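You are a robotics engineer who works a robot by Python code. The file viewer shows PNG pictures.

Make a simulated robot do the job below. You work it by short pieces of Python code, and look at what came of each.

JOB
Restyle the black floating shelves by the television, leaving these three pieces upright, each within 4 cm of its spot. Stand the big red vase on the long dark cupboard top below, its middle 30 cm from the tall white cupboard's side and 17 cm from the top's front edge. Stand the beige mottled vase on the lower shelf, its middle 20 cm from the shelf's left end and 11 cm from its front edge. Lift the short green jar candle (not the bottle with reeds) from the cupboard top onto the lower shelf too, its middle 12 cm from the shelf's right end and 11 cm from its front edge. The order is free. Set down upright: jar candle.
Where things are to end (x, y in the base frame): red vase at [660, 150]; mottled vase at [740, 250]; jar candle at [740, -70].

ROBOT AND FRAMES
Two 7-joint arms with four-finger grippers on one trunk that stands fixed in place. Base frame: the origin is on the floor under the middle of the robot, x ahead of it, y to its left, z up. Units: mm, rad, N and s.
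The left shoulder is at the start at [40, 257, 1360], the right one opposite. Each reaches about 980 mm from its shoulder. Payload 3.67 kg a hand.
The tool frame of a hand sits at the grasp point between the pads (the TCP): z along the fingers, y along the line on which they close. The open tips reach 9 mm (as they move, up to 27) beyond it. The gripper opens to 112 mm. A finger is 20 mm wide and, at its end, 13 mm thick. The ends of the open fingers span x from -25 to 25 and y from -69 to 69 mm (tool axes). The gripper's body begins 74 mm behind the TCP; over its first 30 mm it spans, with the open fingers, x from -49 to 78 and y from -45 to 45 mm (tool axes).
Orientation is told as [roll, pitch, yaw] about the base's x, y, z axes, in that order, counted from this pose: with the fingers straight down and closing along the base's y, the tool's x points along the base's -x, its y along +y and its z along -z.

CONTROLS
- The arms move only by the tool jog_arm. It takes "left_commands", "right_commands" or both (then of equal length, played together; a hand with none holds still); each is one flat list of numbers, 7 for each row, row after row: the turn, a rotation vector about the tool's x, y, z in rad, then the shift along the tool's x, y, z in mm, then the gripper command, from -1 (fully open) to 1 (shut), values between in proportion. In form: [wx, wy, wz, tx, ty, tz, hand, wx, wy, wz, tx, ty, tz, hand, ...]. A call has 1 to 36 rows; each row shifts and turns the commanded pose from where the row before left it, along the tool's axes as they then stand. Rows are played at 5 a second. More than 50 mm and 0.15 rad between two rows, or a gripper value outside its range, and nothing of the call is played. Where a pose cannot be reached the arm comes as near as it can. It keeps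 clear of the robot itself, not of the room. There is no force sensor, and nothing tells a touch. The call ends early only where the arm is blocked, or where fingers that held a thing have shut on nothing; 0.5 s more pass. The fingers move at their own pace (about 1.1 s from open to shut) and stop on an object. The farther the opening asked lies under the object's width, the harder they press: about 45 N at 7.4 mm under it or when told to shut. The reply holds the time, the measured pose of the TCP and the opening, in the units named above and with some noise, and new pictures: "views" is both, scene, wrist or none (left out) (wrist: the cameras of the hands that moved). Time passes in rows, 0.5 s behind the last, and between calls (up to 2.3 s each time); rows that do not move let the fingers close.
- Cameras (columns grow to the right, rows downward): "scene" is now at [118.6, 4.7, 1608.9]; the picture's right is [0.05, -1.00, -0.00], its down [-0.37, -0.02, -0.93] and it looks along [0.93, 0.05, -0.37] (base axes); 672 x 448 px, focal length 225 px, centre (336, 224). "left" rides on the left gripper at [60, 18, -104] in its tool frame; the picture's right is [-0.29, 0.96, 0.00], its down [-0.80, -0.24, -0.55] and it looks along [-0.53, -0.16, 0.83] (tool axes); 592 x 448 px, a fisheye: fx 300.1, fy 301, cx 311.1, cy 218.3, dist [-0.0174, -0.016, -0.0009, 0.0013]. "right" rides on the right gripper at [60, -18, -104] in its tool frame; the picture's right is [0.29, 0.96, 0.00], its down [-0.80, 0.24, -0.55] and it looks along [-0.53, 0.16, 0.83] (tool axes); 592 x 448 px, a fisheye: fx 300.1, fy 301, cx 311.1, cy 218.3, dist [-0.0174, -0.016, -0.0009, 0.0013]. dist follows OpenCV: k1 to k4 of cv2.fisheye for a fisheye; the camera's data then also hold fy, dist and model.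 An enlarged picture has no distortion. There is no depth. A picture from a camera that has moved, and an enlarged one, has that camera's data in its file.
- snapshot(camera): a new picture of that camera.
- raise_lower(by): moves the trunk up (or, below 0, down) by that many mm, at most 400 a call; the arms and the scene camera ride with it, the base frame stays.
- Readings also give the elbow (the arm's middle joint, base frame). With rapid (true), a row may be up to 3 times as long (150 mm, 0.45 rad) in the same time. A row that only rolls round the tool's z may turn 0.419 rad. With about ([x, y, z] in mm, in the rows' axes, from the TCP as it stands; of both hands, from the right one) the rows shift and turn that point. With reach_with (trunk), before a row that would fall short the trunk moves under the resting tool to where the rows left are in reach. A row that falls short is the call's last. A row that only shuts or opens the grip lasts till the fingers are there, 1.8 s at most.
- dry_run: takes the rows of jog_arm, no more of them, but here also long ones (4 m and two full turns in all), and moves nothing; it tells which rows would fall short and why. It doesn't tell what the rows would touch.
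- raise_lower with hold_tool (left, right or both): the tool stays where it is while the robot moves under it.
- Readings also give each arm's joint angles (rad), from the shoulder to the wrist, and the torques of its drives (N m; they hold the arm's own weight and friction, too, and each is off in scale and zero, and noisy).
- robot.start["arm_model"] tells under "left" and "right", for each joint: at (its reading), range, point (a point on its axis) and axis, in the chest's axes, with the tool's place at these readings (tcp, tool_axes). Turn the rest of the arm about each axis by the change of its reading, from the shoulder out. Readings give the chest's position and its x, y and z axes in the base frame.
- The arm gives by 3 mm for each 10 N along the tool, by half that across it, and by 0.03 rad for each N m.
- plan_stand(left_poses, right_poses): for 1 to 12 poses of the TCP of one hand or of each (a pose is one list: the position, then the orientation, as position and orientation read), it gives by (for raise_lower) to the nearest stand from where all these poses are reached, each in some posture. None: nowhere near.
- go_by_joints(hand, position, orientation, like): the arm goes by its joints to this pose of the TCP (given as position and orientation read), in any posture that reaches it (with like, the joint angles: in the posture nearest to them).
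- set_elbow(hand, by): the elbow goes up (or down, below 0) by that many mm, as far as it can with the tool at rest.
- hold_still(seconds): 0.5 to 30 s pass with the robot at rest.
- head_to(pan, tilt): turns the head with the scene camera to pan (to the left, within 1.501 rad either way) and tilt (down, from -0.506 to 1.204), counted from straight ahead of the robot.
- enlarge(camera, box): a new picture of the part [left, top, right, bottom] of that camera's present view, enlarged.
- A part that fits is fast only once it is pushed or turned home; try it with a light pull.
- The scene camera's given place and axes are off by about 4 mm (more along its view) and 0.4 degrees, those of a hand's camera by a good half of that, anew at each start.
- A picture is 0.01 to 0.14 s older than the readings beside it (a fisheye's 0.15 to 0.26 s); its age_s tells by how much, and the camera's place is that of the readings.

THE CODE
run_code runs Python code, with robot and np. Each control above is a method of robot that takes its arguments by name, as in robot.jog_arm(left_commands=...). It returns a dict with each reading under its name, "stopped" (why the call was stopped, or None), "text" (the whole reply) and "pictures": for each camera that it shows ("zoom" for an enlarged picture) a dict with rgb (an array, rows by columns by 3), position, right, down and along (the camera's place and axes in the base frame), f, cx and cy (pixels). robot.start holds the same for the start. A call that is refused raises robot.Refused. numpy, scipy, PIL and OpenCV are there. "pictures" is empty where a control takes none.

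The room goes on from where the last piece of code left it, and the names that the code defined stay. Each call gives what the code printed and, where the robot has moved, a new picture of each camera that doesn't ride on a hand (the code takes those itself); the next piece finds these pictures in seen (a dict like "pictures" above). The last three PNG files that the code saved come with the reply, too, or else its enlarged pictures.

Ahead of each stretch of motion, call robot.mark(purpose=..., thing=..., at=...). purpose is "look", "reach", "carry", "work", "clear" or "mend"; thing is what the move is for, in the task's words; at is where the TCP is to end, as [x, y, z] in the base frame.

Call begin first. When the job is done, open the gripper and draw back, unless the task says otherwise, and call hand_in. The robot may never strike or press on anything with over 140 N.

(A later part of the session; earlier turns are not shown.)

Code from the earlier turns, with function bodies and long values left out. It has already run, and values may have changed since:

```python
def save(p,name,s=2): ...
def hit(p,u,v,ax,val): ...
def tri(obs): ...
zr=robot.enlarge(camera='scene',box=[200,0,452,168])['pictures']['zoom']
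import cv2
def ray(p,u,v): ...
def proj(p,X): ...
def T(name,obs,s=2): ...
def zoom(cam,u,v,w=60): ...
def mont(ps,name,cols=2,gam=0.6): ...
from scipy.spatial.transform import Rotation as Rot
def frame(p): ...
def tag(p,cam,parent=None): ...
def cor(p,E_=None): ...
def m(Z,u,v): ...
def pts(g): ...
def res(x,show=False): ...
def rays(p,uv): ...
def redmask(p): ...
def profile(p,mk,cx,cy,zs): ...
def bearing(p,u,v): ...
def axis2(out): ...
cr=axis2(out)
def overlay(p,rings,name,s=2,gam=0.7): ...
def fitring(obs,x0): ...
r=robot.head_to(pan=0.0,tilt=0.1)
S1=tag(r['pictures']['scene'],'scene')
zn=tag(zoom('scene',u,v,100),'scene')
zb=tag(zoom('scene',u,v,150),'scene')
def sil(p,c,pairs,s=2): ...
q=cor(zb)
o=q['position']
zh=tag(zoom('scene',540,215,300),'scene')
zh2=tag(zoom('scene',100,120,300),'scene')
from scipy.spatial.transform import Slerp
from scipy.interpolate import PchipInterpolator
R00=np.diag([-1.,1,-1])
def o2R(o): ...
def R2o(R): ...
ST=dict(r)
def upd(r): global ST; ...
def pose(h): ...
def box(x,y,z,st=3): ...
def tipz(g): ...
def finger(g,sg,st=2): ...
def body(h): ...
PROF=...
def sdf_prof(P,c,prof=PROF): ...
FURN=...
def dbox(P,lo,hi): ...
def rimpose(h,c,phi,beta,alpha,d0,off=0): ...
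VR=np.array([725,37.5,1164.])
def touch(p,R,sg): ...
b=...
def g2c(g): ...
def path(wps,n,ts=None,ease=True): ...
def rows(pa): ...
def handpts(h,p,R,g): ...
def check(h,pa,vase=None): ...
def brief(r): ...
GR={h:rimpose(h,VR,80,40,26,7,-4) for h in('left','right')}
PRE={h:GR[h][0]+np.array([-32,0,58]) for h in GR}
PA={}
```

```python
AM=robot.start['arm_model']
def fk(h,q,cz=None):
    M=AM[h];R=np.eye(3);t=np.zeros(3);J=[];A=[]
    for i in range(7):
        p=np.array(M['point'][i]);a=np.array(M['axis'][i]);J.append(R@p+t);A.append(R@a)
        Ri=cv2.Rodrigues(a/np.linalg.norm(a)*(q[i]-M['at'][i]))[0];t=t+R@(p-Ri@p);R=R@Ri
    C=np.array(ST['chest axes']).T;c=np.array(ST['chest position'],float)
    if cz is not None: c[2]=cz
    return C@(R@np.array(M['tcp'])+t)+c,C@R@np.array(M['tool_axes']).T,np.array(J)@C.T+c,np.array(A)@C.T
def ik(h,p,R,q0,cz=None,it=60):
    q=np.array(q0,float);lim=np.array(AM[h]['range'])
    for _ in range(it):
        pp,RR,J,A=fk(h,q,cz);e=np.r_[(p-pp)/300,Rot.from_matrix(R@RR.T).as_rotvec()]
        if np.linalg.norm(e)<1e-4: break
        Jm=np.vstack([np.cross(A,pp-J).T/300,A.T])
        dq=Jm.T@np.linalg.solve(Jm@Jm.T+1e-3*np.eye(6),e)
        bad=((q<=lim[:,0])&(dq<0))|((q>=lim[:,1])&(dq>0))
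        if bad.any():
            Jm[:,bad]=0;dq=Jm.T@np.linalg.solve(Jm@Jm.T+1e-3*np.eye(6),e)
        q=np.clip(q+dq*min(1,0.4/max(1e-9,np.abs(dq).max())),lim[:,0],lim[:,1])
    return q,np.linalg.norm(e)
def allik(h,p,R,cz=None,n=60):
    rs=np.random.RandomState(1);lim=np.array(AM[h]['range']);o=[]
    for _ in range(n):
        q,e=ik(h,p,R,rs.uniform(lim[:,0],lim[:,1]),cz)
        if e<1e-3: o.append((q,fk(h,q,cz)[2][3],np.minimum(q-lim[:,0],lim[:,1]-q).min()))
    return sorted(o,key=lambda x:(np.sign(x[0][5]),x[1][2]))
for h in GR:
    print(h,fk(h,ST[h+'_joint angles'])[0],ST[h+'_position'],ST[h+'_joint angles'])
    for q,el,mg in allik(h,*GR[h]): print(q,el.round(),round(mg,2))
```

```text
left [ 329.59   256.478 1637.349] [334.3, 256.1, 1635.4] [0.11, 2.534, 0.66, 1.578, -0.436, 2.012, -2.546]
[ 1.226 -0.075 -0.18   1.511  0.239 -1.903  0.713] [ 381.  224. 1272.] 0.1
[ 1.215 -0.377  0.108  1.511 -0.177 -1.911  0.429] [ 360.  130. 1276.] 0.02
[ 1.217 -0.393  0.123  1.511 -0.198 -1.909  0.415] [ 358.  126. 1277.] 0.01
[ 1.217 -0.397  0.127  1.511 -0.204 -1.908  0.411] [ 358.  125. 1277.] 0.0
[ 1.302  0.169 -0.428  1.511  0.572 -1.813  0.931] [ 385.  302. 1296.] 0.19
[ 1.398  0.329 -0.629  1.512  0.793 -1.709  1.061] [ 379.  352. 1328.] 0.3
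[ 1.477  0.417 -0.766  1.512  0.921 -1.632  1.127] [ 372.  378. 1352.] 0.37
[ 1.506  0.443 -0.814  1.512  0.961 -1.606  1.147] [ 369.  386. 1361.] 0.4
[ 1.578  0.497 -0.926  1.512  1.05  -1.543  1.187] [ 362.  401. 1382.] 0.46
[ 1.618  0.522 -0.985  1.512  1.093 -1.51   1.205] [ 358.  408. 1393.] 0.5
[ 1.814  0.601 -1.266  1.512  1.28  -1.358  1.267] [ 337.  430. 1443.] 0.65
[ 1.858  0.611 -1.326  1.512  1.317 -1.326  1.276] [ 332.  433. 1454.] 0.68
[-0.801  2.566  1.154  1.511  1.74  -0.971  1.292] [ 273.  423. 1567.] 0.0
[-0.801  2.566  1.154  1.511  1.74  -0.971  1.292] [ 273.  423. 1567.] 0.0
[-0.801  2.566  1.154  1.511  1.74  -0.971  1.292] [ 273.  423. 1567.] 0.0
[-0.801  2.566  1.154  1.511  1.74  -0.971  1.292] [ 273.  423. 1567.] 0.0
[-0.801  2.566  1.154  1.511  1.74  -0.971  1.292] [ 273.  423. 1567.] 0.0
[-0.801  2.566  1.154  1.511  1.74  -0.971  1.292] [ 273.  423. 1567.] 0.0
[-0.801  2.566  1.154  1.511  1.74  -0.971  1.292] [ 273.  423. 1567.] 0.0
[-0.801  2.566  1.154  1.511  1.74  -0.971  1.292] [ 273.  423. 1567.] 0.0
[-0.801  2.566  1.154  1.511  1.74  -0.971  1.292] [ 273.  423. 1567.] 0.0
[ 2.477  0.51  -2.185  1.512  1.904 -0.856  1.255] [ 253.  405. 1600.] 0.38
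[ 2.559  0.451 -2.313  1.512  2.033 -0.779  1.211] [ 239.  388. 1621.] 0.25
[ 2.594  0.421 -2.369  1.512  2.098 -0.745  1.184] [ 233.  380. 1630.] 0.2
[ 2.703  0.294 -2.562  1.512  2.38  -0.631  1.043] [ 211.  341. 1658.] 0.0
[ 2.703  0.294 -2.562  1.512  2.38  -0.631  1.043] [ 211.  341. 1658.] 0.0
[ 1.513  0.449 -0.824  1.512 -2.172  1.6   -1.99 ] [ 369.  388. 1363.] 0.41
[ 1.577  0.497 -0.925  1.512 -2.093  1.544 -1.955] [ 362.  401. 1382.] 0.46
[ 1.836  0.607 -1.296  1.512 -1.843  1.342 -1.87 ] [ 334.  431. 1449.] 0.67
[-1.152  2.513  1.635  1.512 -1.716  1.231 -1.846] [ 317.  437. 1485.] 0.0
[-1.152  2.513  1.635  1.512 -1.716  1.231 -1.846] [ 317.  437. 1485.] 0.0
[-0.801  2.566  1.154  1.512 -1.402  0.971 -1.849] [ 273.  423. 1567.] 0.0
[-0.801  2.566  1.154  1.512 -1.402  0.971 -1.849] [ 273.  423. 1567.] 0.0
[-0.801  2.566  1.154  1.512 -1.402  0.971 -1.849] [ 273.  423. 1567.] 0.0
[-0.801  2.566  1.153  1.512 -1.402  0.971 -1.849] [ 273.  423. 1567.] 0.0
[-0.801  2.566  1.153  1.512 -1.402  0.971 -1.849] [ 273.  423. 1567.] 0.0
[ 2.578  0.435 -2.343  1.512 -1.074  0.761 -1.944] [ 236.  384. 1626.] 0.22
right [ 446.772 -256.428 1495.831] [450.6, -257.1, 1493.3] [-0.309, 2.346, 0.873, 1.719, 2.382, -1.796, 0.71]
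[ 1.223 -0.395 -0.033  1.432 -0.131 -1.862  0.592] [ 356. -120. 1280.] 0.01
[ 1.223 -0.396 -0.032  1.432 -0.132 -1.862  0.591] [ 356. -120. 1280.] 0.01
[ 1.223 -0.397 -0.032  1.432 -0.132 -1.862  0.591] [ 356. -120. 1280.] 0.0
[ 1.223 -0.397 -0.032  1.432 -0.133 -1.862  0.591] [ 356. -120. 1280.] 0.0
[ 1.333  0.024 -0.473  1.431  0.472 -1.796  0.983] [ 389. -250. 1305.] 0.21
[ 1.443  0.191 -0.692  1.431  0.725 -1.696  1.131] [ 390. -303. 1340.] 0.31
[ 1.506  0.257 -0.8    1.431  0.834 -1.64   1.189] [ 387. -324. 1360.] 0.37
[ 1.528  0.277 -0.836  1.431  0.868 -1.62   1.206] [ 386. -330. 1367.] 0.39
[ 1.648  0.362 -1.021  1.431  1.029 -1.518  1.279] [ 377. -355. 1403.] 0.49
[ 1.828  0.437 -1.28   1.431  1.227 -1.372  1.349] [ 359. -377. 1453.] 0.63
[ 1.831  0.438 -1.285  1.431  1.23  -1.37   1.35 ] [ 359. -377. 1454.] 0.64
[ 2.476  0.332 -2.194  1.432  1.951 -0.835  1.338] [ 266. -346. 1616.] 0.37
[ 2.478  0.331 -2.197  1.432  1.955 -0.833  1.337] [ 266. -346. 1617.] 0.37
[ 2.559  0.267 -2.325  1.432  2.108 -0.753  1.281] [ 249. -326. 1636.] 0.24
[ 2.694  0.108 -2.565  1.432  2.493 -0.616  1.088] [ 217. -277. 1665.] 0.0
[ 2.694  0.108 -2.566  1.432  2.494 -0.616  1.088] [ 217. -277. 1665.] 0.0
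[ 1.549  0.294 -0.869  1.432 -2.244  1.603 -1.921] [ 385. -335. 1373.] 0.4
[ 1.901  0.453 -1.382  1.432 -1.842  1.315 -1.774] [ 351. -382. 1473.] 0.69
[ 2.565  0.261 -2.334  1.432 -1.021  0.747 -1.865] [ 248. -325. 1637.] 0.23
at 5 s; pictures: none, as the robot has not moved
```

```python
LIKE={'left':[1.84,0.6,-1.3,1.5,-1.84,1.34,-1.87],'right':[1.83,0.44,-1.28,1.43,1.23,-1.37,1.35]}
WAY={};QW={}
for h in GR:
    s=1 if h=='left' else -1
    PRE[h]=GR[h][0]+[-58,20*s,46]
    check(h,path([(PRE[h],GR[h][1],40),(GR[h][0]+[-24,8*s,26],GR[h][1],40),(GR[h][0],GR[h][1],40)],12,ease=False),VR)
    for d in ([-130,50*s,20],[-180,70*s,30]):
        W=PRE[h]+d
        q1,e=ik(h,W,GR[h][1],LIKE[h]);q0=np.array(ST[h+'_joint angles']);print(h,W,q1,e)
        pa=[]
        for u in np.linspace(0,1,11):
            p,R,J,A=fk(h,q0+(q1-q0)*u);pa.append((p,R,112));print('  ',p.round(),R[:,2].round(2),'wr',J[5].round(),'el',J[3].round())
        check(h,pa,VR)
```

```text
left {'upper': 22, 'lower': 258, 'top': 810, 'white': 235, 'wall': 102, 'tv': 776, 'red': [20, 15, 11, 10, 11, 12, 13, 13, 13, 13, 13, 13, 10]}
left [ 525.828  170.859 1535.462] [ 1.965  0.947 -1.131  1.98  -1.61   1.581 -1.728] 4.285339291331203e-07
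   [ 330.  256. 1637.] [ 0. -0. -1.] wr [ 329.  257. 1859.] el [  33.  441. 1661.]
   [ 322.  348. 1638.] [ 0.14 -0.08 -0.99] wr [ 291.  365. 1856.] el [  -8.  490. 1621.]
   [ 319.  424. 1617.] [ 0.25 -0.15 -0.96] wr [ 263.  458. 1829.] el [ -33.  532. 1569.]
   [ 327.  478. 1582.] [ 0.33 -0.22 -0.92] wr [ 253.  526. 1785.] el [ -38.  565. 1512.]
   [ 352.  503. 1542.] [ 0.39 -0.28 -0.88] wr [ 265.  564. 1737.] el [ -22.  590. 1458.]
   [ 390.  499. 1509.] [ 0.43 -0.32 -0.84] wr [ 295.  570. 1696.] el [  12.  604. 1414.]
   [ 435.  467. 1489.] [ 0.46 -0.34 -0.82] wr [ 333.  543. 1670.] el [  60.  608. 1385.]
   [ 477.  411. 1486.] [ 0.49 -0.35 -0.8 ] wr [ 369.  488. 1663.] el [ 114.  602. 1375.]
   [ 509.  338. 1497.] [ 0.54 -0.32 -0.78] wr [ 390.  409. 1670.] el [ 168.  585. 1386.]
   [ 526.  255. 1516.] [ 0.6  -0.28 -0.75] wr [ 392.  317. 1682.] el [ 214.  559. 1416.]
   [ 526.  171. 1535.] [ 0.69 -0.22 -0.69] wr [ 373.  219. 1688.] el [ 247.  525. 1461.]
left {'upper': 117, 'lower': 321, 'top': 824, 'white': -11, 'wall': 289, 'tv': 845, 'red': [362, 402, 444, 469, 468, 436, 383, 314, 241, 179, 149]}
left [ 475.828  190.859 1545.462] [ 2.     1.035 -1.073  2.072 -1.521  1.634 -1.705] 4.3596512349030225e-06
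   [ 330.  256. 1637.] [ 0. -0. -1.] wr [ 329.  257. 1859.] el [  33.  441. 1661.]
   [ 318.  342. 1638.] [ 0.13 -0.07 -0.99] wr [ 288.  358. 1857.] el [ -10.  487. 1622.]
   [ 310.  413. 1619.] [ 0.24 -0.14 -0.96] wr [ 257.  443. 1832.] el [ -37.  527. 1573.]
   [ 314.  463. 1587.] [ 0.32 -0.2  -0.93] wr [ 243.  507. 1792.] el [ -45.  561. 1518.]
   [ 332.  487. 1552.] [ 0.38 -0.26 -0.89] wr [ 248.  544. 1748.] el [ -33.  586. 1465.]
   [ 363.  485. 1522.] [ 0.42 -0.3  -0.85] wr [ 270.  551. 1711.] el [  -3.  602. 1421.]
   [ 401.  457. 1504.] [ 0.46 -0.33 -0.83] wr [ 300.  529. 1687.] el [  41.  608. 1392.]
   [ 437.  407. 1502.] [ 0.5  -0.33 -0.8 ] wr [ 328.  480. 1680.] el [  91.  605. 1381.]
   [ 464.  342. 1512.] [ 0.54 -0.31 -0.78] wr [ 344.  411. 1684.] el [ 143.  593. 1389.]
   [ 477.  267. 1529.] [ 0.61 -0.27 -0.75] wr [ 342.  328. 1694.] el [ 188.  573. 1417.]
   [ 476.  191. 1545.] [ 0.69 -0.22 -0.69] wr [ 323.  239. 1698.] el [ 220.  544. 1459.]
left {'upper': 149, 'lower': 354, 'top': 842, 'white': 20, 'wall': 339, 'tv': 878, 'red': [362, 402, 443, 467, 469, 444, 398, 339, 276, 224, 198]}
right {'upper': 22, 'lower': 258, 'top': 810, 'white': 435, 'wall': 102, 'tv': 604, 'red': [20, 15, 11, 10, 11, 12, 13, 13, 13, 13, 13, 13, 10]}
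right [ 525.828  -95.859 1535.462] [ 1.943  0.748 -1.111  1.939  1.444 -1.632  1.542] 4.301169115011425e-07
   [ 447. -256. 1496.] [ 0. -0. -1.] wr [ 446. -256. 1717.] el [ 141. -490. 1605.]
   [ 440. -349. 1513.] [ 0.13  0.04 -0.99] wr [ 410. -359. 1733.] el [  84. -532. 1577.]
   [ 429. -423. 1509.] [ 0.24  0.1  -0.97] wr [ 376. -445. 1723.] el [  46. -565. 1530.]
   [ 426. -470. 1488.] [ 0.32  0.17 -0.93] wr [ 355. -507. 1694.] el [  30. -590. 1475.]
   [ 439. -485. 1461.] [ 0.38  0.24 -0.89] wr [ 355. -539. 1659.] el [  40. -604. 1420.]
   [ 467. -468. 1441.] [ 0.42  0.31 -0.85] wr [ 373. -536. 1630.] el [  72. -608. 1375.]
   [ 500. -422. 1436.] [ 0.45  0.35 -0.82] wr [ 400. -500. 1618.] el [ 120. -600. 1349.]
   [ 530. -352. 1450.] [ 0.48  0.37 -0.8 ] wr [ 423. -434. 1626.] el [ 176. -582. 1347.]
   [ 545. -269. 1477.] [ 0.52  0.35 -0.78] wr [ 429. -347. 1649.] el [ 230. -554. 1370.]
   [ 543. -180. 1508.] [ 0.59  0.3  -0.75] wr [ 412. -246. 1674.] el [ 272. -518. 1414.]
   [ 526.  -96. 1535.] [ 0.69  0.22 -0.69] wr [ 373. -144. 1688.] el [ 294. -474. 1474.]
right {'upper': 104, 'lower': 311, 'top': 776, 'white': 477, 'wall': 263, 'tv': 332, 'red': [266, 336, 406, 446, 450, 421, 368, 297, 221, 165, 149]}
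right [ 475.828 -115.859 1545.462] [ 1.973  0.822 -1.05   2.041  1.531 -1.689  1.584] 4.515500135588895e-06
   [ 447. -256. 1496.] [ 0. -0. -1.] wr [ 446. -256. 1717.] el [ 141. -490. 1605.]
   [ 435. -343. 1514.] [ 0.13  0.04 -0.99] wr [ 407. -351. 1734.] el [  84. -530. 1579.]
   [ 421. -411. 1513.] [ 0.23  0.09 -0.97] wr [ 370. -431. 1728.] el [  44. -563. 1535.]
   [ 414. -455. 1496.] [ 0.31  0.16 -0.94] wr [ 345. -489. 1704.] el [  26. -587. 1482.]
   [ 421. -469. 1474.] [ 0.37  0.23 -0.9 ] wr [ 339. -519. 1673.] el [  32. -602. 1429.]
   [ 442. -453. 1458.] [ 0.42  0.29 -0.86] wr [ 349. -517. 1649.] el [  61. -608. 1385.]
   [ 468. -412. 1456.] [ 0.45  0.34 -0.83] wr [ 368. -486. 1639.] el [ 106. -603. 1359.]
   [ 491. -349. 1469.] [ 0.48  0.35 -0.8 ] wr [ 383. -428. 1646.] el [ 159. -589. 1356.]
   [ 501. -273. 1494.] [ 0.53  0.34 -0.78] wr [ 383. -349. 1666.] el [ 211. -565. 1376.]
   [ 495. -193. 1522.] [ 0.6   0.29 -0.75] wr [ 363. -258. 1688.] el [ 251. -534. 1419.]
   [ 476. -116. 1545.] [ 0.69  0.22 -0.69] wr [ 323. -164. 1698.] el [ 273. -495. 1477.]
right {'upper': 139, 'lower': 347, 'top': 797, 'white': 497, 'wall': 309, 'tv': 362, 'red': [266, 334, 400, 441, 448, 425, 378, 316, 255, 210, 198]}
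at 5 s; pictures: none, as the robot has not moved
```

```python
FURN['white']=([500,454,0],[900,1000,2200]);FURN['handle']=([460,480,1080],[505,560,1360])
WAY={'left':np.array([450,200,1540.]),'right':np.array([450,-125,1540.])}
for h in('right','left'):
    q1,e=ik(h,WAY[h],GR[h][1],LIKE[h]);q0=np.array(ST[h+'_joint angles'])
    check(h,[(*fk(h,q0+(q1-q0)*u)[:2],112) for u in np.linspace(0,1,15)])
    robot.mark(purpose="reach",thing="big red vase",at=[float(x) for x in GR[h][0]])
    try:
        r=robot.go_by_joints(hand=h,position=WAY[h].tolist(),orientation=R2o(GR[h][1]).tolist(),like=q1.tolist());brief(r)
    except robot.Refused as ex: print(h,'refused',ex);break
```

```text
right {'upper': 145, 'lower': 360, 'top': 804, 'white': 508, 'wall': 332, 'tv': 378, 'handle': 565}
right refused it found no way there; nothing moved
at 5 s; pictures: scene
```

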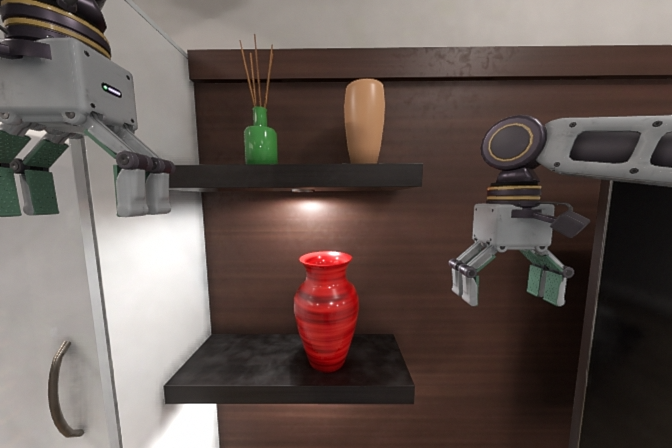

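```python
def jdev(h,q0,q1):
    P=np.array([fk(h,q0+(q1-q0)*u)[0] for u in np.linspace(0,1,13)]);a,b=P[0],P[-1];e=b-a
    t=np.clip((P-a)@e/(e@e),0,1);return np.linalg.norm(P-a-t[:,None]*e,axis=1).max(),min(a[2],b[2])-P[:,2].min(),np.linalg.norm(np.diff(P,axis=0),axis=1).sum()
CAND={}
for h in GR:
    s=1 if h=='left' else -1;q0=np.array(ST[h+'_joint angles']);o=[]
    for x in(330,400,470,530):
      for y in(150,220,290,360):
        for z in(1470,1520,1570):
          for dl in(0,0.35,0.7):
            W=np.array([x,s*y,z],float);q1,e=ik(h,W,GR[h][1],np.array(LIKE[h])+dl*np.array([1,0,-1.4,0,.9,-.7*s,0]))
            if e>1e-3: continue
            dv,sk,L=jdev(h,q0,q1)
            if dv<180 and sk<40: o.append((L+np.linalg.norm(W-PRE[h]),W,q1,dv,sk))
    o.sort(key=lambda x:x[0]);CAND[h]=o
    for c in o[:12]:
        print(round(c[0]),c[1],c[2],round(c[3]),round(c[4]),fk(h,c[2])[2][3].round(),end=' ');check(h,[(*fk(h,q0+(c[2]-q0)*u)[:2],112) for u in np.linspace(0,1,15)])
```

```text
775 [ 330.  290. 1470.] [ 1.987  1.687 -0.91   2.486 -1.164  1.549 -1.868] 159 0 [  19.  609. 1372.] left {'upper': 257, 'lower': 407, 'top': 824, 'white': 172, 'wall': 478, 'tv': 982, 'handle': 171}
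776 [ 330.  290. 1520.] [ 2.041  1.531 -0.874  2.355 -1.16   1.676 -1.824] 165 3 [  66.  607. 1396.] left {'upper': 257, 'lower': 442, 'top': 872, 'white': 171, 'wall': 478, 'tv': 982, 'handle': 192}
786 [ 330.  360. 1520.] [ 2.007  1.714 -0.883  2.286 -1.125  1.661 -2.061] 125 2 [   9.  608. 1368.] left {'upper': 257, 'lower': 444, 'top': 873, 'white': 159, 'wall': 478, 'tv': 982, 'handle': 186}
792 [ 330.  360. 1470.] [ 1.956  1.882 -0.935  2.41  -1.119  1.526 -2.128] 131 0 [ -43.  599. 1347.] left {'upper': 257, 'lower': 407, 'top': 824, 'white': 159, 'wall': 478, 'tv': 982, 'handle': 155}
792 [ 400.  360. 1470.] [ 1.877  1.726 -1.004  2.306 -1.274  1.465 -2.114] 159 0 [  10.  608. 1368.] left {'upper': 254, 'lower': 360, 'top': 813, 'white': 90, 'wall': 422, 'tv': 982, 'handle': 107}
793 [ 400.  360. 1520.] [ 1.943  1.59  -0.959  2.19  -1.269  1.597 -2.079] 161 9 [  53.  609. 1385.] left {'upper': 227, 'lower': 399, 'top': 858, 'white': 90, 'wall': 422, 'tv': 982, 'handle': 143}
804 [ 330.  290. 1570.] [ 2.111  1.383 -0.864  2.216 -1.171  1.793 -1.795] 174 23 [ 107.  597. 1424.] left {'upper': 257, 'lower': 469, 'top': 905, 'white': 166, 'wall': 478, 'tv': 982, 'handle': 209}
808 [ 330.  360. 1570.] [ 2.066  1.546 -0.848  2.152 -1.15   1.794 -2.007] 129 19 [  60.  607. 1395.] left {'upper': 257, 'lower': 477, 'top': 910, 'white': 159, 'wall': 478, 'tv': 982, 'handle': 215}
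820 [ 400.  360. 1570.] [ 2.023  1.451 -0.94   2.061 -1.28   1.721 -2.055] 170 29 [  94.  602. 1407.] left {'upper': 208, 'lower': 435, 'top': 891, 'white': 90, 'wall': 422, 'tv': 982, 'handle': 174}
912 [ 330.  360. 1520.] [ 2.708  1.68  -1.548  2.286 -1.171  1.737 -2.026] 173 20 [  38.  610. 1355.] left {'upper': 257, 'lower': 438, 'top': 860, 'white': 159, 'wall': 478, 'tv': 982, 'handle': 177}
917 [ 330.  360. 1570.] [ 2.739  1.552 -1.526  2.152 -1.141  1.781 -2.013] 172 39 [  55.  607. 1397.] left {'upper': 257, 'lower': 463, 'top': 891, 'white': 158, 'wall': 478, 'tv': 982, 'handle': 199}
705 [ 400. -290. 1470.] [ 1.83   1.556 -0.923  2.376  1.803 -1.497  1.256] 142 8 [  66. -607. 1387.] right {'upper': 145, 'lower': 362, 'top': 808, 'white': 638, 'wall': 361, 'tv': 424, 'handle': 679}
720 [ 400. -220. 1470.] [ 1.864  1.328 -0.939  2.405  1.715 -1.564  1.487] 177 17 [ 140. -591. 1410.] right {'upper': 145, 'lower': 362, 'top': 800, 'white': 609, 'wall': 361, 'tv': 422, 'handle': 641}
721 [ 330. -290. 1470.] [ 1.896  1.697 -0.823  2.485  1.984 -1.537  1.268] 117 0 [  14. -608. 1374.] right {'upper': 145, 'lower': 362, 'top': 824, 'white': 638, 'wall': 361, 'tv': 448, 'handle': 679}
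722 [ 400. -290. 1520.] [ 1.9    1.425 -0.887  2.255  1.818 -1.626  1.272] 153 5 [ 106. -601. 1404.] right {'upper': 145, 'lower': 362, 'top': 840, 'white': 638, 'wall': 361, 'tv': 424, 'handle': 679}
724 [ 470. -290. 1470.] [ 1.787  1.418 -1.003  2.234  1.662 -1.466  1.221] 178 22 [ 116. -600. 1394.] right {'upper': 145, 'lower': 348, 'top': 790, 'white': 638, 'wall': 350, 'tv': 381, 'handle': 679}
727 [ 400. -360. 1470.] [ 1.803  1.734 -0.935  2.305  1.875 -1.453  1.023] 93 3 [   6. -607. 1371.] right {'upper': 145, 'lower': 362, 'top': 812, 'white': 638, 'wall': 361, 'tv': 418, 'handle': 679}
737 [ 330. -290. 1520.] [ 1.958  1.529 -0.79   2.355  1.979 -1.68   1.319] 125 0 [  67. -607. 1395.] right {'upper': 145, 'lower': 362, 'top': 863, 'white': 638, 'wall': 361, 'tv': 445, 'handle': 679}
740 [ 400. -360. 1520.] [ 1.87   1.591 -0.887  2.189  1.873 -1.596  1.061] 102 0 [  52. -608. 1385.] right {'upper': 145, 'lower': 362, 'top': 850, 'white': 638, 'wall': 361, 'tv': 416, 'handle': 679}
744 [ 470. -360. 1470.] [ 1.754  1.568 -0.993  2.17   1.738 -1.426  1.02 ] 128 12 [  65. -608. 1383.] right {'upper': 145, 'lower': 362, 'top': 798, 'white': 638, 'wall': 352, 'tv': 365, 'handle': 679}
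752 [ 330. -360. 1470.] [ 1.872  1.903 -0.863  2.409  2.041 -1.498  0.999] 74 0 [ -53. -597. 1353.] right {'upper': 145, 'lower': 362, 'top': 824, 'white': 638, 'wall': 361, 'tv': 445, 'handle': 679}
754 [ 330. -220. 1520.] [ 1.998  1.282 -0.809  2.383  1.91  -1.728  1.565] 172 0 [ 143. -587. 1431.] right {'upper': 145, 'lower': 362, 'top': 853, 'white': 624, 'wall': 361, 'tv': 441, 'handle': 662}
754 [ 330. -360. 1520.] [ 1.914  1.727 -0.796  2.285  2.026 -1.646  1.073] 73 0 [   3. -607. 1371.] right {'upper': 145, 'lower': 362, 'top': 870, 'white': 638, 'wall': 361, 'tv': 443, 'handle': 679}
at 5 s; pictures: none, as the robot has not moved
```

```python
for h,c in(('right',CAND['right'][3]),('left',CAND['left'][6])):
    robot.mark(purpose="reach",thing="big red vase",at=c[1].tolist())
    try:
        r=robot.go_by_joints(hand=h,position=c[1].tolist(),orientation=R2o(GR[h][1]).tolist(),like=c[2].tolist());brief(r)
    except robot.Refused as ex: print(h,'refused',ex);break
for h in GR:
    PA[h]=path([(*pose(h),112),(PRE[h],GR[h][1],40)],12);check(h,PA[h],VR)
print(robot.dry_run(**{h+'_commands':rows(PA[h]+path([PA[h][-1],(*GR[h],40)],4)[1:]) for h in GR})['text'])
```

```text
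stopped None t 9.3 chest [2.2, -1.4, 1358.8]
left [334.7, 255.9, 1635.5] [-0.001, 0.002, 0.0] 112.2 q [0.105, 2.536, 0.66, 1.574, -0.438, 2.011, -2.548] tq [8.36, 5.9, 5.58, -8.25, 0.02, 0.0, 0.02] el [32.6, 441.9, 1659.5]
right [399.5, -289.9, 1519.4] [0.559, -0.615, -0.527] 112.1 q [0.702, 2.112, 0.145, 2.253, 2.213, -1.143, 1.044] tq [7.32, 13.16, 6.05, -12.11, -0.12, 1.48, 0.26] el [-56.7, -553.3, 1521.9]
stopped None t 13.6 chest [1.5, -0.7, 1359.4]
left [329.5, 291.3, 1568.9] [-0.567, -0.617, 0.523] 112.2 q [0.927, 2.45, 0.016, 2.215, -0.508, 1.14, -2.365] tq [-1.34, 5.32, 5.29, -9.57, -0.13, -1.35, 0.04] el [-157.3, 480.2, 1547.7]
right [399.7, -289.6, 1519.4] [0.559, -0.617, -0.525] 112.1 q [0.696, 2.112, 0.145, 2.253, 2.21, -1.14, 1.044] tq [7.27, 12.83, 6.12, -11.86, -0.1, 1.53, 0.24] el [-54.5, -555.8, 1520.3]
left {'upper': 28, 'lower': 304, 'top': 856, 'white': 160, 'wall': 160, 'tv': 799, 'handle': 242, 'red': [366, 354, 327, 289, 253, 217, 182, 148, 114, 81, 48, 28, 20]}
right {'upper': 28, 'lower': 303, 'top': 854, 'white': 455, 'wall': 160, 'tv': 487, 'handle': 524, 'red': [337, 326, 301, 267, 233, 200, 168, 136, 104, 73, 43, 26, 20]}
right hand would fall short: row 12, 13, 14, 15, 16 (row 12: joint 2 at its end (1 is at the shoulder); short by 10.0 mm and 0.0 rad; another posture of the arm reaches the last pose; with reach_with the robot looks for a place from which the rows are in reach)
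at 14 s; pictures: scene
```

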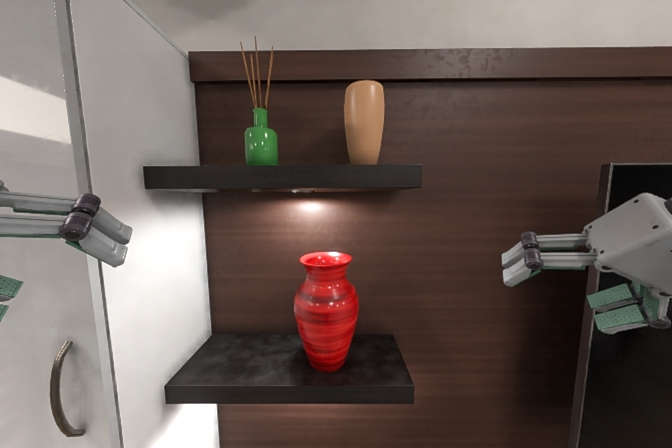

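```python
def nullpath(h,q,sg,n=60,st=0.08):
    p,R,_,_=fk(h,q);q=np.array(q,float);prev=None;o=[]
    for i in range(n):
        pp,RR,J,A=fk(h,q);Jm=np.vstack([np.cross(A,pp-J).T/300,A.T]);v=np.linalg.svd(Jm)[2][-1]
        if prev is None: v*=sg*np.sign(fk(h,q+0.01*v)[2][3][2]-J[3][2])
        else: v*=np.sign(v@prev)
        prev=v;o.append((q.copy(),J[3]));q,e=ik(h,p,R,q+st*v)
    return o
for h in GR:
    for q,el in nullpath(h,ST[h+'_joint angles'],-1)[::4]: print(h,q,el.round())
```

```text
left [ 0.927  2.45   0.016  2.215 -0.508  1.14  -2.365] [-160.  480. 1549.]
left [ 0.912  2.261  0.097  2.215 -0.674  1.235 -2.213] [-122.  525. 1524.]
left [ 0.86   2.074  0.21   2.215 -0.82   1.35  -2.084] [ -75.  561. 1499.]
left [ 0.745  1.916  0.377  2.215 -0.931  1.464 -1.988] [ -29.  583. 1476.]
left [ 0.567  1.817  0.589  2.215 -0.999  1.546 -1.931] [   5.  593. 1462.]
left [ 0.361  1.764  0.815  2.215 -1.039  1.599 -1.898] [  26.  596. 1453.]
left [ 0.146  1.735  1.045  2.215 -1.065  1.636 -1.877] [  41.  598. 1447.]
left [-0.073  1.72   1.275  2.215 -1.086  1.665 -1.861] [  53.  599. 1442.]
left [-0.293  1.714  1.504  2.215 -1.103  1.691 -1.848] [  63.  599. 1439.]
left [-0.513  1.716  1.734  2.215 -1.12   1.716 -1.835] [  73.  599. 1435.]
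left [-0.733  1.725  1.964  2.215 -1.137  1.744 -1.822] [  84.  599. 1431.]
left [-0.951  1.745  2.194  2.215 -1.158  1.777 -1.807] [  97.  598. 1426.]
left [-1.152  1.779  2.41   2.215 -1.183  1.819 -1.789] [ 113.  595. 1421.]
left [-1.152  1.779  2.41   2.215 -1.183  1.819 -1.789] [ 113.  595. 1421.]
left [-1.152  1.779  2.41   2.215 -1.183  1.819 -1.789] [ 113.  595. 1421.]
right [ 0.696  2.112  0.145  2.253  2.21  -1.14   1.044] [ -57. -556. 1523.]
right [ 0.61   1.938  0.284  2.253  2.077 -1.274  1.136] [ -14. -582. 1488.]
right [ 0.45   1.818  0.481  2.253  1.992 -1.378  1.19 ] [  19. -594. 1463.]
right [ 0.248  1.754  0.705  2.253  1.944 -1.442  1.217] [  40. -599. 1448.]
right [ 0.033  1.72   0.933  2.253  1.916 -1.482  1.232] [  54. -601. 1439.]
right [-0.186  1.702  1.163  2.253  1.895 -1.512  1.243] [  64. -602. 1432.]
right [-0.407  1.694  1.392  2.253  1.878 -1.537  1.251] [  72. -602. 1427.]
right [-0.628  1.692  1.621  2.253  1.863 -1.56   1.258] [  80. -602. 1422.]
right [-0.85   1.697  1.85   2.253  1.848 -1.584  1.265] [  88. -602. 1417.]
right [-1.07   1.709  2.08   2.253  1.83  -1.611  1.273] [  97. -601. 1411.]
right [-1.152  1.716  2.165  2.253  1.823 -1.623  1.276] [ 101. -601. 1408.]
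right [-1.152  1.716  2.165  2.253  1.823 -1.623  1.276] [ 101. -601. 1408.]
right [-1.152  1.716  2.165  2.253  1.823 -1.623  1.276] [ 101. -601. 1408.]
right [-1.152  1.716  2.165  2.253  1.823 -1.623  1.276] [ 101. -601. 1408.]
right [-1.152  1.716  2.165  2.253  1.823 -1.623  1.276] [ 101. -601. 1408.]
at 14 s; pictures: none, as the robot has not moved
```

```python
for h in GR:
    s=1 if h=='left' else -1;q0=np.array(ST[h+'_joint angles'])
    for W in ([[560,-50,1540],[520,-60,1540]] if h=='right' else [[560,125,1540]]):
        W=np.array(W,float);print(h,W);last=None
        for q,el,mg in allik(h,W,GR[h][1],n=80):
            if last is not None and np.abs(q-last).max()<0.2: continue
            last=q;dv,sk,L=jdev(h,q0,q)
            if dv>300: continue
            pa=[(*fk(h,q0+(q-q0)*u)[:2],112) for u in np.linspace(0,1,15)];P=np.vstack([handpts(h,*w)[::3] for w in pa])
            print(q,el.round(),round(mg,2),'dev %.0f sink %.0f len %.0f'%(dv,sk,L),'furn %.0f vase %.0f'%(min(dbox(P,*b).min() for b in FURN.values()),sdf_prof(P,VR).min()))
```

```text
left [ 560.  125. 1540.]
[-0.958  2.307  1.708  1.856  1.58  -1.425  1.439] [ 247.  495. 1514.] 0.19 dev 264 sink 0 len 699 furn 23 vase 118
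[ 2.715  0.768 -2.06   1.856  1.893 -1.097  1.382] [ 164.  479. 1603.] 0.25 dev 266 sink 0 len 773 furn 3 vase 118
[-0.298  2.435  0.923  1.856  2.003 -1.003  1.339] [ 139.  464. 1627.] 0.13 dev 227 sink 0 len 629 furn 20 vase 118
[ 2.967  0.62  -2.377  1.856  2.144 -0.902  1.271] [ 112.  442. 1651.] 0.0 dev 245 sink 0 len 760 furn 9 vase 116
[-0.13   2.563  0.704  1.856  2.21  -0.861  1.234] [ 101.  431. 1660.] 0.0 dev 220 sink 0 len 618 furn 22 vase 118
[ 1.648  0.63  -0.78   1.856 -1.917  1.815 -1.768] [ 332.  444. 1407.] 0.19 dev 137 sink 15 len 464 furn 43 vase 118
[ 1.904  0.774 -1.102  1.856 -1.719  1.605 -1.715] [ 289.  481. 1464.] 0.4 dev 131 sink 9 len 464 furn 52 vase 118
[-1.152  2.341  1.937  1.856 -1.668  1.547 -1.708] [ 276.  487. 1480.] 0.0 dev 61 sink 5 len 334 furn 88 vase 118
[-0.221  2.486  0.825  1.856 -1.056  0.941 -1.841] [ 123.  452. 1642.] 0.08 dev 29 sink 0 len 296 furn 88 vase 118
[ 2.95   0.635 -2.354  1.856 -1.021  0.917 -1.859] [ 116.  446. 1647.] 0.02 dev 91 sink 11 len 487 furn 86 vase 118
[-0.128  2.565  0.701  1.856 -0.928  0.859 -1.909] [ 101.  430. 1661.] 0.0 dev 34 sink 0 len 299 furn 88 vase 118
right [ 560.  -50. 1540.]
[ 1.573  0.342 -0.692  1.79   0.994 -1.953  1.393] [ 375. -356. 1387.] 0.05 dev 128 sink 19 len 472 furn 80 vase 118
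[ 1.79   0.523 -0.968  1.79   1.245 -1.739  1.5  ] [ 344. -410. 1448.] 0.27 dev 111 sink 10 len 449 furn 83 vase 118
[ 1.96   0.602 -1.173  1.79   1.384 -1.598  1.537] [ 316. -431. 1489.] 0.41 dev 102 sink 3 len 436 furn 84 vase 118
[ 2.513  0.637 -1.816  1.79   1.763 -1.198  1.536] [ 220. -441. 1599.] 0.45 dev 75 sink 0 len 399 furn 87 vase 118
[-0.431  2.566  1.093  1.791  1.926 -1.049  1.491] [ 180. -424. 1636.] 0.0 dev 54 sink 0 len 320 furn 87 vase 118
[ 2.892  0.471 -2.27   1.791  2.133 -0.899  1.4  ] [ 137. -394. 1670.] 0.08 dev 61 sink 1 len 453 furn 87 vase 118
[ 1.684  0.449 -0.836  1.791 -2.004  1.838 -1.681] [ 360. -388. 1419.] 0.17 dev 280 sink 0 len 807 furn 87 vase 118
[-1.152  2.53   1.934  1.791 -1.735  1.574 -1.599] [ 311. -434. 1495.] 0.0 dev 239 sink 0 len 873 furn 87 vase 118
[ 1.994  0.613 -1.213  1.791 -1.732  1.571 -1.599] [ 311. -434. 1496.] 0.44 dev 278 sink 0 len 821 furn 87 vase 118
[-0.97   2.491  1.721  1.791 -1.61   1.44  -1.586] [ 281. -444. 1534.] 0.07 dev 228 sink 0 len 823 furn 87 vase 118
[-0.432  2.566  1.093  1.791 -1.216  1.049 -1.651] [ 180. -424. 1636.] 0.0 dev 233 sink 0 len 717 furn 85 vase 118
[ 2.918  0.45  -2.304  1.791 -0.97   0.875 -1.761] [ 130. -388. 1674.] 0.05 dev 243 sink 0 len 958 furn 69 vase 118
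right [ 520.  -60. 1540.]
[ 1.619  0.429 -0.724  1.901  1.119 -1.961  1.495] [ 364. -384. 1401.] 0.05 dev 103 sink 20 len 416 furn 111 vase 147
[ 1.96   0.652 -1.125  1.901  1.42  -1.649  1.595] [ 307. -447. 1486.] 0.36 dev 83 sink 4 len 391 furn 113 vase 147
[ 2.647  0.687 -1.892  1.901  1.837 -1.173  1.567] [ 184. -456. 1612.] 0.32 dev 57 sink 0 len 361 furn 118 vase 147
[-0.257  2.549  0.979  1.901  2.033 -0.996  1.491] [ 132. -431. 1652.] 0.02 dev 44 sink 0 len 283 furn 117 vase 147
[ 2.966  0.542 -2.258  1.901  2.123 -0.93   1.446] [ 112. -417. 1666.] 0.0 dev 57 sink 0 len 420 furn 118 vase 147
[ 1.707  0.508 -0.83   1.901 -1.925  1.869 -1.605] [ 350. -407. 1426.] 0.14 dev 274 sink 0 len 801 furn 118 vase 147
[-1.152  2.479  1.983  1.901 -1.702  1.626 -1.543] [ 302. -450. 1493.] 0.0 dev 233 sink 0 len 876 furn 118 vase 147
[ 1.998  0.665 -1.168  1.901 -1.696  1.619 -1.543] [ 300. -451. 1495.] 0.39 dev 272 sink 0 len 811 furn 118 vase 147
[-0.228  2.566  0.946  1.901 -1.079  0.973 -1.664] [ 125. -426. 1657.] 0.0 dev 228 sink 0 len 686 furn 110 vase 147
[ 2.952  0.551 -2.241  1.901 -1.036  0.942 -1.687] [ 116. -420. 1664.] 0.02 dev 248 sink 0 len 942 furn 105 vase 147
at 14 s; pictures: none, as the robot has not moved
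```

```python
WAY={'right':np.array([580,-58,1535.]),'left':np.array([580,133,1535.])}
for h in('right','left'):
    q1,e=ik(h,WAY[h],GR[h][1],[1.96,.6,-1.2,1.79,1.38,-1.6,1.54] if h=='right' else [1.96,.77,-1.2,1.8,-1.7,1.55,-1.7]);q0=np.array(ST[h+'_joint angles']);print(q1,jdev(h,q0,q1))
    check(h,[(*fk(h,q0+(q1-q0)*u)[:2],112) for u in np.linspace(0,1,15)])
    robot.mark(purpose="reach",thing="big red vase",at=WAY[h].tolist())
    try:
        r=robot.go_by_joints(hand=h,position=WAY[h].tolist(),orientation=R2o(GR[h][1]).tolist(),like=q1.tolist());brief(r);print(r['text'][:200])
    except robot.Refused as ex: print(h,'refused',ex)
    break
```

```text
[ 1.949  0.611 -1.192  1.757  1.374 -1.565  1.498] (np.float64(109.63517572339005), np.float64(5.162060003121724), np.float64(445.629979280927))
right {'upper': 70, 'lower': 312, 'top': 840, 'white': 439, 'wall': 241, 'tv': 398, 'handle': 506}
right refused it found no way there; nothing moved
at 14 s; pictures: scene
```

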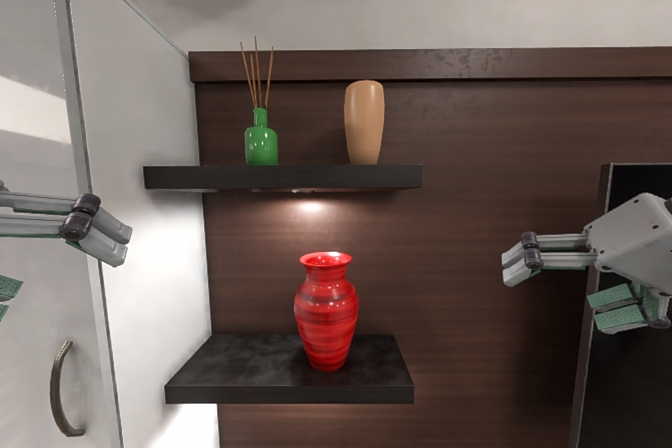

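```python
h='right';done=False
for W in ([580,-58,1535.],[560,-50,1500.]):
    W=np.array(W)
    for lk in ([1.75,.5,-.93,1.79,1.2,-1.77,1.48],[2.3,.65,-1.6,1.79,1.6,-1.35,1.55],None):
        kw={} if lk is None else {'like':ik(h,W,GR[h][1],lk)[0].tolist()}
        robot.mark(purpose="reach",thing="big red vase",at=W.tolist())
        try:
            r=robot.go_by_joints(hand=h,position=W.tolist(),orientation=R2o(GR[h][1]).tolist(),**kw);brief(r);done=True;break
        except robot.Refused as ex: print(W,lk,'refused',ex)
    if done: break
```

```text
[ 580.  -58. 1535.] [1.75, 0.5, -0.93, 1.79, 1.2, -1.77, 1.48] refused it found no way there; nothing moved
[ 580.  -58. 1535.] [2.3, 0.65, -1.6, 1.79, 1.6, -1.35, 1.55] refused it found no way there; nothing moved
stopped None t 19.6 chest [3.4, 1.1, 1359.1]
left [330.1, 290.9, 1570.5] [-0.567, -0.617, 0.523] 112.2 q [0.934, 2.452, 0.016, 2.215, -0.506, 1.145, -2.365] tq [-1.07, 5.26, 5.27, -9.79, -0.13, -1.34, 0.02] el [-156.6, 481.4, 1545.9]
right [579.5, -58.1, 1536.4] [0.562, -0.618, -0.525] 112.1 q [-0.592, 2.506, 1.255, 1.77, 1.792, -1.152, 1.494] tq [21.29, 1.55, 7.82, -10.77, -0.39, 1.18, 0.2] el [215.2, -438.1, 1603.1]
at 20 s; pictures: scene
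```

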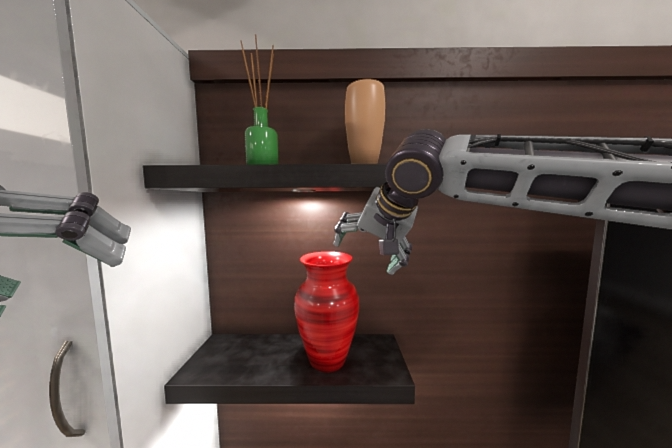

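```python
import time,io,contextlib
def lrows(wps):
    with contextlib.redirect_stdout(io.StringIO()): return rows(wps)
def dry(h,wps):
    return robot.dry_run(**{h+'_commands':lrows([(*pose(h),112)]+[(np.array(w[0],float),w[1],112) for w in wps])})
h='right';R=GR[h][1]
t0=time.time()
for W in ([400,-360,1520],[400,-420,1420],[450,-350,1300],[450,-250,1200],[400,-550,1400],[450,-450,1200]):
    r=dry(h,[(W,R),(WAY[h]+[0,0,-30],R),GR[h]]);print(W,r['text'][:230],round(time.time()-t0))
print({k:v for k,v in r.items() if k!='text'})
```

```text
[400, -360, 1520] right hand would fall short: row 3 (row 3: joint 2 at its end (1 is at the shoulder); short by 65.0 mm and 0.0 rad; another posture of the arm reaches the last pose; with reach_with the robot looks for a place from which the rows  1
[400, -420, 1420] right hand would fall short: row 3 (row 3: joint 2 at its end (1 is at the shoulder); short by 65.0 mm and 0.0 rad; another posture of the arm reaches the last pose; with reach_with the robot looks for a place from which the rows  2
[450, -350, 1300] right hand would fall short: row 3 (row 3: joint 2 at its end (1 is at the shoulder); short by 65.0 mm and 0.0 rad; another posture of the arm reaches the last pose; with reach_with the robot looks for a place from which the rows  3
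[450, -250, 1200] right hand would fall short: row 1, 2, 3 (row 1: joint 4 at its end (1 is at the shoulder); short by 100.0 mm and 0.0 rad; another posture of the arm reaches the last pose; with reach_with the robot looks for a place from which th 4
[400, -550, 1400] right hand would fall short: row 3 (row 3: joint 2 at its end (1 is at the shoulder); short by 65.0 mm and 0.0 rad; another posture of the arm reaches the last pose; with reach_with the robot looks for a place from which the rows  5
[450, -450, 1200] right hand would fall short: row 3 (row 3: joint 2 at its end (1 is at the shoulder); short by 65.0 mm and 0.0 rad; another posture of the arm reaches the last pose; with reach_with the robot looks for a place from which the rows  6
{'stopped': None, 'right hand would fall short': 'row 3 (row 3: joint 2 at its end (1 is at the shoulder); short by 65.0 mm and 0.0 rad; another posture of the arm reaches the last pose; with reach_with the robot looks for a place from which the rows are in reach)', 'pictures': {}}
at 20 s; pictures: scene
```

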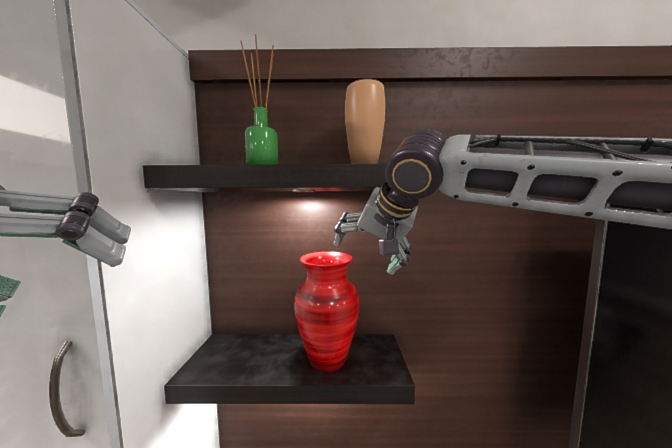

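```python
def fwd(pitch,yaw,roll=0):
    return Rot.from_euler('z',yaw,degrees=True).as_matrix()@Rot.from_euler('y',pitch-90,degrees=True).as_matrix()@R00@Rot.from_euler('z',roll,degrees=True).as_matrix()
def tryj(h,W,R,lk,thing="big red vase",purpose="reach"):
    W=np.array(W,float);q1,e=ik(h,W,R,lk);q0=np.array(ST[h+'_joint angles']);dv=np.round(jdev(h,q0,q1))
    P=np.vstack([handpts(h,*fk(h,q0+(q1-q0)*u)[:2],112)[::3] for u in np.linspace(0,1,15)]);cl=min(dbox(P,*b).min() for b in FURN.values())
    print(h,W,q1,round(e,4),dv,round(cl),end=' ')
    if e>1e-3 or cl<40: print('skip');return False
    robot.mark(purpose=purpose,thing=thing,at=W.tolist())
    try:
        r=robot.go_by_joints(hand=h,position=W.tolist(),orientation=R2o(R).tolist(),like=q1.tolist());print();brief(r);return True
    except robot.Refused as ex: print('refused',ex);return False
h='left'
for W,R,lk in [([560,170,1530],GR[h][1],[1.65,.63,-.78,1.85,-1.9,1.8,-1.77]),([540,200,1500],GR[h][1],[1.5,.63,-.7,1.9,-1.9,1.8,-1.8]),([540,220,1500],fwd(25,-15),[1.2,.55,-.4,1.9,-2.2,1.7,-2.0])]:
    if tryj(h,W,R,lk): break
```

```text
left [ 560.  170. 1530.] [ 1.601  0.739 -0.739  1.902 -1.875  1.792 -1.822] 0.0 [128.  11. 425.] 40 refused it found no way there; nothing moved
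left [ 540.  200. 1500.] [ 1.448  0.816 -0.608  2.026 -1.877  1.812 -1.838] 0.0 [112.   5. 371.] 50 refused it found no way there; nothing moved
left [ 540.  220. 1500.] [ 1.124  0.846 -0.342  2.247 -2.154  1.636 -2.511] 0.0001 [ 93.  10. 323.] 52 refused it found no way there; nothing moved
at 20 s; pictures: scene
```

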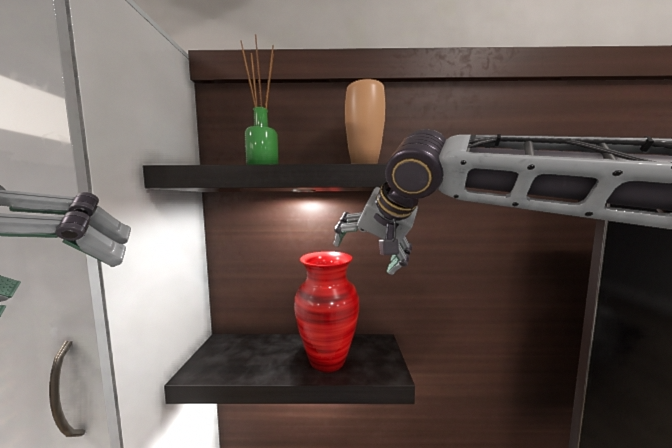

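```python
h='left'
for W,R,lk in [([500,220,1540],GR[h][1],[2.6,.9,-1.8,1.9,-1.3,1.3,-1.8]),
 ([480,260,1440],GR[h][1],[1.3,.9,-.5,2.1,-1.9,1.7,-1.9]),
 ([480,260,1380],GR[h][1],[1.1,.8,-.4,2.2,-2.0,1.7,-2.0]),
 ([480,280,1320],GR[h][1],[0.9,.7,-.3,2.2,-2.2,1.7,-2.2]),
 ([400,300,1300],GR[h][1],[0.7,.7,-.3,2.3,-2.2,1.7,-2.2])]:
    t0=time.time();ok=tryj(h,W,R,lk);print(round(time.time()-t0,1))
    if ok: break
```

```text
left [ 500.  220. 1540.] [ 2.626  1.116 -1.83   2.03  -1.332  1.333 -1.833] 0.0 [106.   4. 350.] 85 refused it found no way there; nothing moved
1.5
left [ 480.  260. 1440.] [ 1.116  1.115 -0.338  2.285 -1.738  1.702 -1.857] 0.0 [ 67.   0. 259.] 83 
stopped None t 22.7 chest [4.5, 0.1, 1358.4]
left [479.5, 260.1, 1440.8] [-0.569, -0.613, 0.532] 112.2 q [0.394, 2.316, 0.131, 2.292, -0.979, 0.74, -2.065] tq [6.84, 9.22, 8.4, -9.46, -0.26, -1.23, 0.05] el [-21.8, 510.0, 1592.8]
right [581.0, -58.5, 1536.2] [0.562, -0.618, -0.525] 112.1 q [-0.59, 2.506, 1.257, 1.772, 1.792, -1.152, 1.496] tq [20.66, 2.6, 8.03, -11.11, -0.39, 1.07, 0.3] el [219.4, -441.8, 1603.3]
4.8
at 23 s; pictures: scene
```

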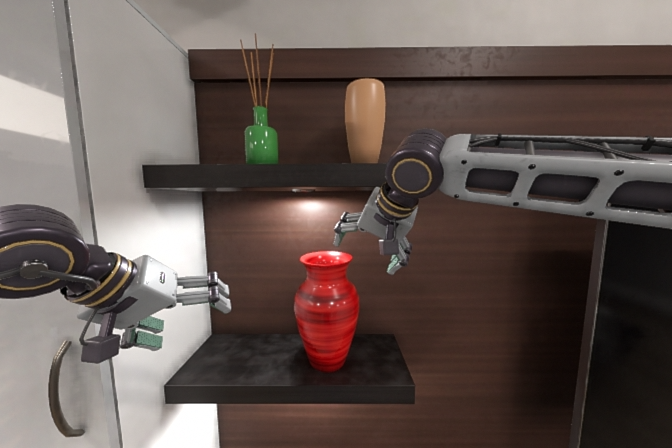

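```python
for q,el in nullpath('left',ST['left_joint angles'],-1)[::5]: print(q,el.round())
def tryj2(h,W,R,lk,off,thing="big red vase",purpose="reach"):
    W=np.array(W,float);q1,e=ik(h,W,R,lk);q0=np.array(ST[h+'_joint angles']);dv=np.round(jdev(h,q0,q1));lim=np.array(AM[h]['range'])
    P=np.vstack([handpts(h,*fk(h,q0+(q1-q0)*u)[:2],112)[::3] for u in np.linspace(0,1,15)]);cl=min(dbox(P,*b).min() for b in FURN.values())
    like=np.clip(q1+np.array(off),lim[:,0]+.01,lim[:,1]-.01)
    print(h,W,q1,'like',like,dv,round(cl),end=' ')
    if e>1e-3 or cl<35: print('skip');return False
    robot.mark(purpose=purpose,thing=thing,at=W.tolist())
    try:
        r=robot.go_by_joints(hand=h,position=W.tolist(),orientation=R2o(R).tolist(),like=like.tolist());print();brief(r);return True
    except robot.Refused as ex: print('refused',ex);return False
h='left'
for W in([520,180,1530],[480,200,1530],[450,220,1500]):
    q0=np.array(ST[h+'_joint angles']);print(W)
    for lk in([1.3,.8,-.5,2,-1.9,1.8,-1.8],[1.9,.9,-1.1,2,-1.6,1.6,-1.8],[2.7,.9,-2,2,-1.2,1.2,-1.8]):
        q1,e=ik(h,np.array(W,float),GR[h][1],lk);P=np.vstack([handpts(h,*fk(h,q0+(q1-q0)*u)[:2],112)[::3] for u in np.linspace(0,1,15)])
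        print(q1,np.round(jdev(h,q0,q1)),round(min(dbox(P,*b).min() for b in FURN.values())))
```

```text
[ 0.394  2.316  0.131  2.292 -0.979  0.74  -2.065] [ -22.  513. 1594.]
[ 0.322  2.099  0.259  2.292 -1.185  0.915 -1.939] [  12.  556. 1544.]
[ 0.158  1.917  0.471  2.292 -1.326  1.082 -1.874] [  48.  583. 1495.]
[-0.082  1.815  0.739  2.292 -1.403  1.189 -1.849] [  73.  593. 1463.]
[-0.348  1.767  1.023  2.292 -1.447  1.256 -1.839] [  89.  596. 1443.]
[-0.621  1.745  1.308  2.292 -1.478  1.305 -1.834] [ 101.  598. 1429.]
[-0.896  1.739  1.594  2.292 -1.505  1.347 -1.83 ] [ 111.  598. 1416.]
[-1.152  1.746  1.86   2.292 -1.529  1.386 -1.828] [ 121.  597. 1405.]
[-1.152  1.746  1.86   2.292 -1.529  1.386 -1.828] [ 121.  597. 1405.]
[-1.152  1.746  1.86   2.292 -1.529  1.386 -1.828] [ 121.  597. 1405.]
[-1.152  1.746  1.86   2.292 -1.529  1.386 -1.828] [ 121.  597. 1405.]
[-1.152  1.746  1.86   2.292 -1.529  1.386 -1.828] [ 121.  597. 1405.]
[520, 180, 1530]
[ 1.5    0.702 -0.561  2.006 -1.898  1.936 -1.8  ] [ 97.   0. 299.] 38
[ 1.916  0.968 -1.075  2.006 -1.619  1.602 -1.735] [106.   0. 311.] 37
[ 2.75   0.98  -2.021  2.006 -1.29   1.195 -1.783] [111.   0. 333.] 40
[480, 200, 1530]
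[ 1.479  0.767 -0.484  2.1   -1.811  1.982 -1.76 ] [ 84.   0. 243.] 56
[ 1.925  1.062 -1.026  2.1   -1.547  1.629 -1.721] [ 98.   0. 264.] 53
[ 2.819  1.086 -2.014  2.1   -1.272  1.263 -1.781] [111.   0. 300.] 49
[450, 220, 1500]
[ 1.365  0.876 -0.389  2.234 -1.74   1.958 -1.735] [ 67.   0. 180.] 78
[ 1.882  1.202 -0.992  2.234 -1.5    1.591 -1.717] [ 88.   0. 215.] 68
[ 2.865  1.223 -2.04   2.234 -1.303  1.298 -1.767] [110.   0. 269.] 59
at 23 s; pictures: none, as the robot has not moved
```

```python
h='left';ok=False
for W in([520,180,1520],[480,200,1500]):
    for off in ([0,-0.9,0,0,0,0,0],[1.1,-1.1,-1.1,0,0,0,0],[-0.8,-1.0,0.6,0,-0.5,0.5,0],[1.1,-1.1,-1.1,0,-1,1,0]):
        ok=tryj2(h,W,GR[h][1],[1.6,.8,-.7,2,-1.8,1.8,-1.8],off)
        if ok: break
    if ok: break
```

```text
left [ 520.  180. 1520.] [ 1.583  0.822 -0.701  2.029 -1.802  1.81  -1.761] like [ 1.583 -0.078 -0.701  2.029 -1.802  1.81  -1.761] [ 95.   0. 293.] 41 refused it found no way there; nothing moved
left [ 520.  180. 1520.] [ 1.583  0.822 -0.701  2.029 -1.802  1.81  -1.761] like [ 2.683 -0.278 -1.801  2.029 -1.802  1.81  -1.761] [ 95.   0. 293.] 41 refused it found no way there; nothing moved
left [ 520.  180. 1520.] [ 1.583  0.822 -0.701  2.029 -1.802  1.81  -1.761] like [ 0.783 -0.178 -0.101  2.029 -2.302  1.997 -1.761] [ 95.   0. 293.] 41 refused it found no way there; nothing moved
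left [ 520.  180. 1520.] [ 1.583  0.822 -0.701  2.029 -1.802  1.81  -1.761] like [ 2.683 -0.278 -1.801  2.029 -2.802  1.997 -1.761] [ 95.   0. 293.] 41 refused it found no way there; nothing moved
left [ 480.  200. 1500.] [ 1.515  0.937 -0.623  2.17  -1.725  1.807 -1.722] like [ 1.515  0.037 -0.623  2.17  -1.725  1.807 -1.722] [ 77.   0. 225.] 63 refused it found no way there; nothing moved
left [ 480.  200. 1500.] [ 1.515  0.937 -0.623  2.17  -1.725  1.807 -1.722] like [ 2.615 -0.163 -1.723  2.17  -1.725  1.807 -1.722] [ 77.   0. 225.] 63 refused it found no way there; nothing moved
left [ 480.  200. 1500.] [ 1.515  0.937 -0.623  2.17  -1.725  1.807 -1.722] like [ 0.715 -0.063 -0.023  2.17  -2.225  1.997 -1.722] [ 77.   0. 225.] 63 refused it found no way there; nothing moved
left [ 480.  200. 1500.] [ 1.515  0.937 -0.623  2.17  -1.725  1.807 -1.722] like [ 2.615 -0.163 -1.723  2.17  -2.725  1.997 -1.722] [ 77.   0. 225.] 63 refused it found no way there; nothing moved
at 23 s; pictures: scene
```

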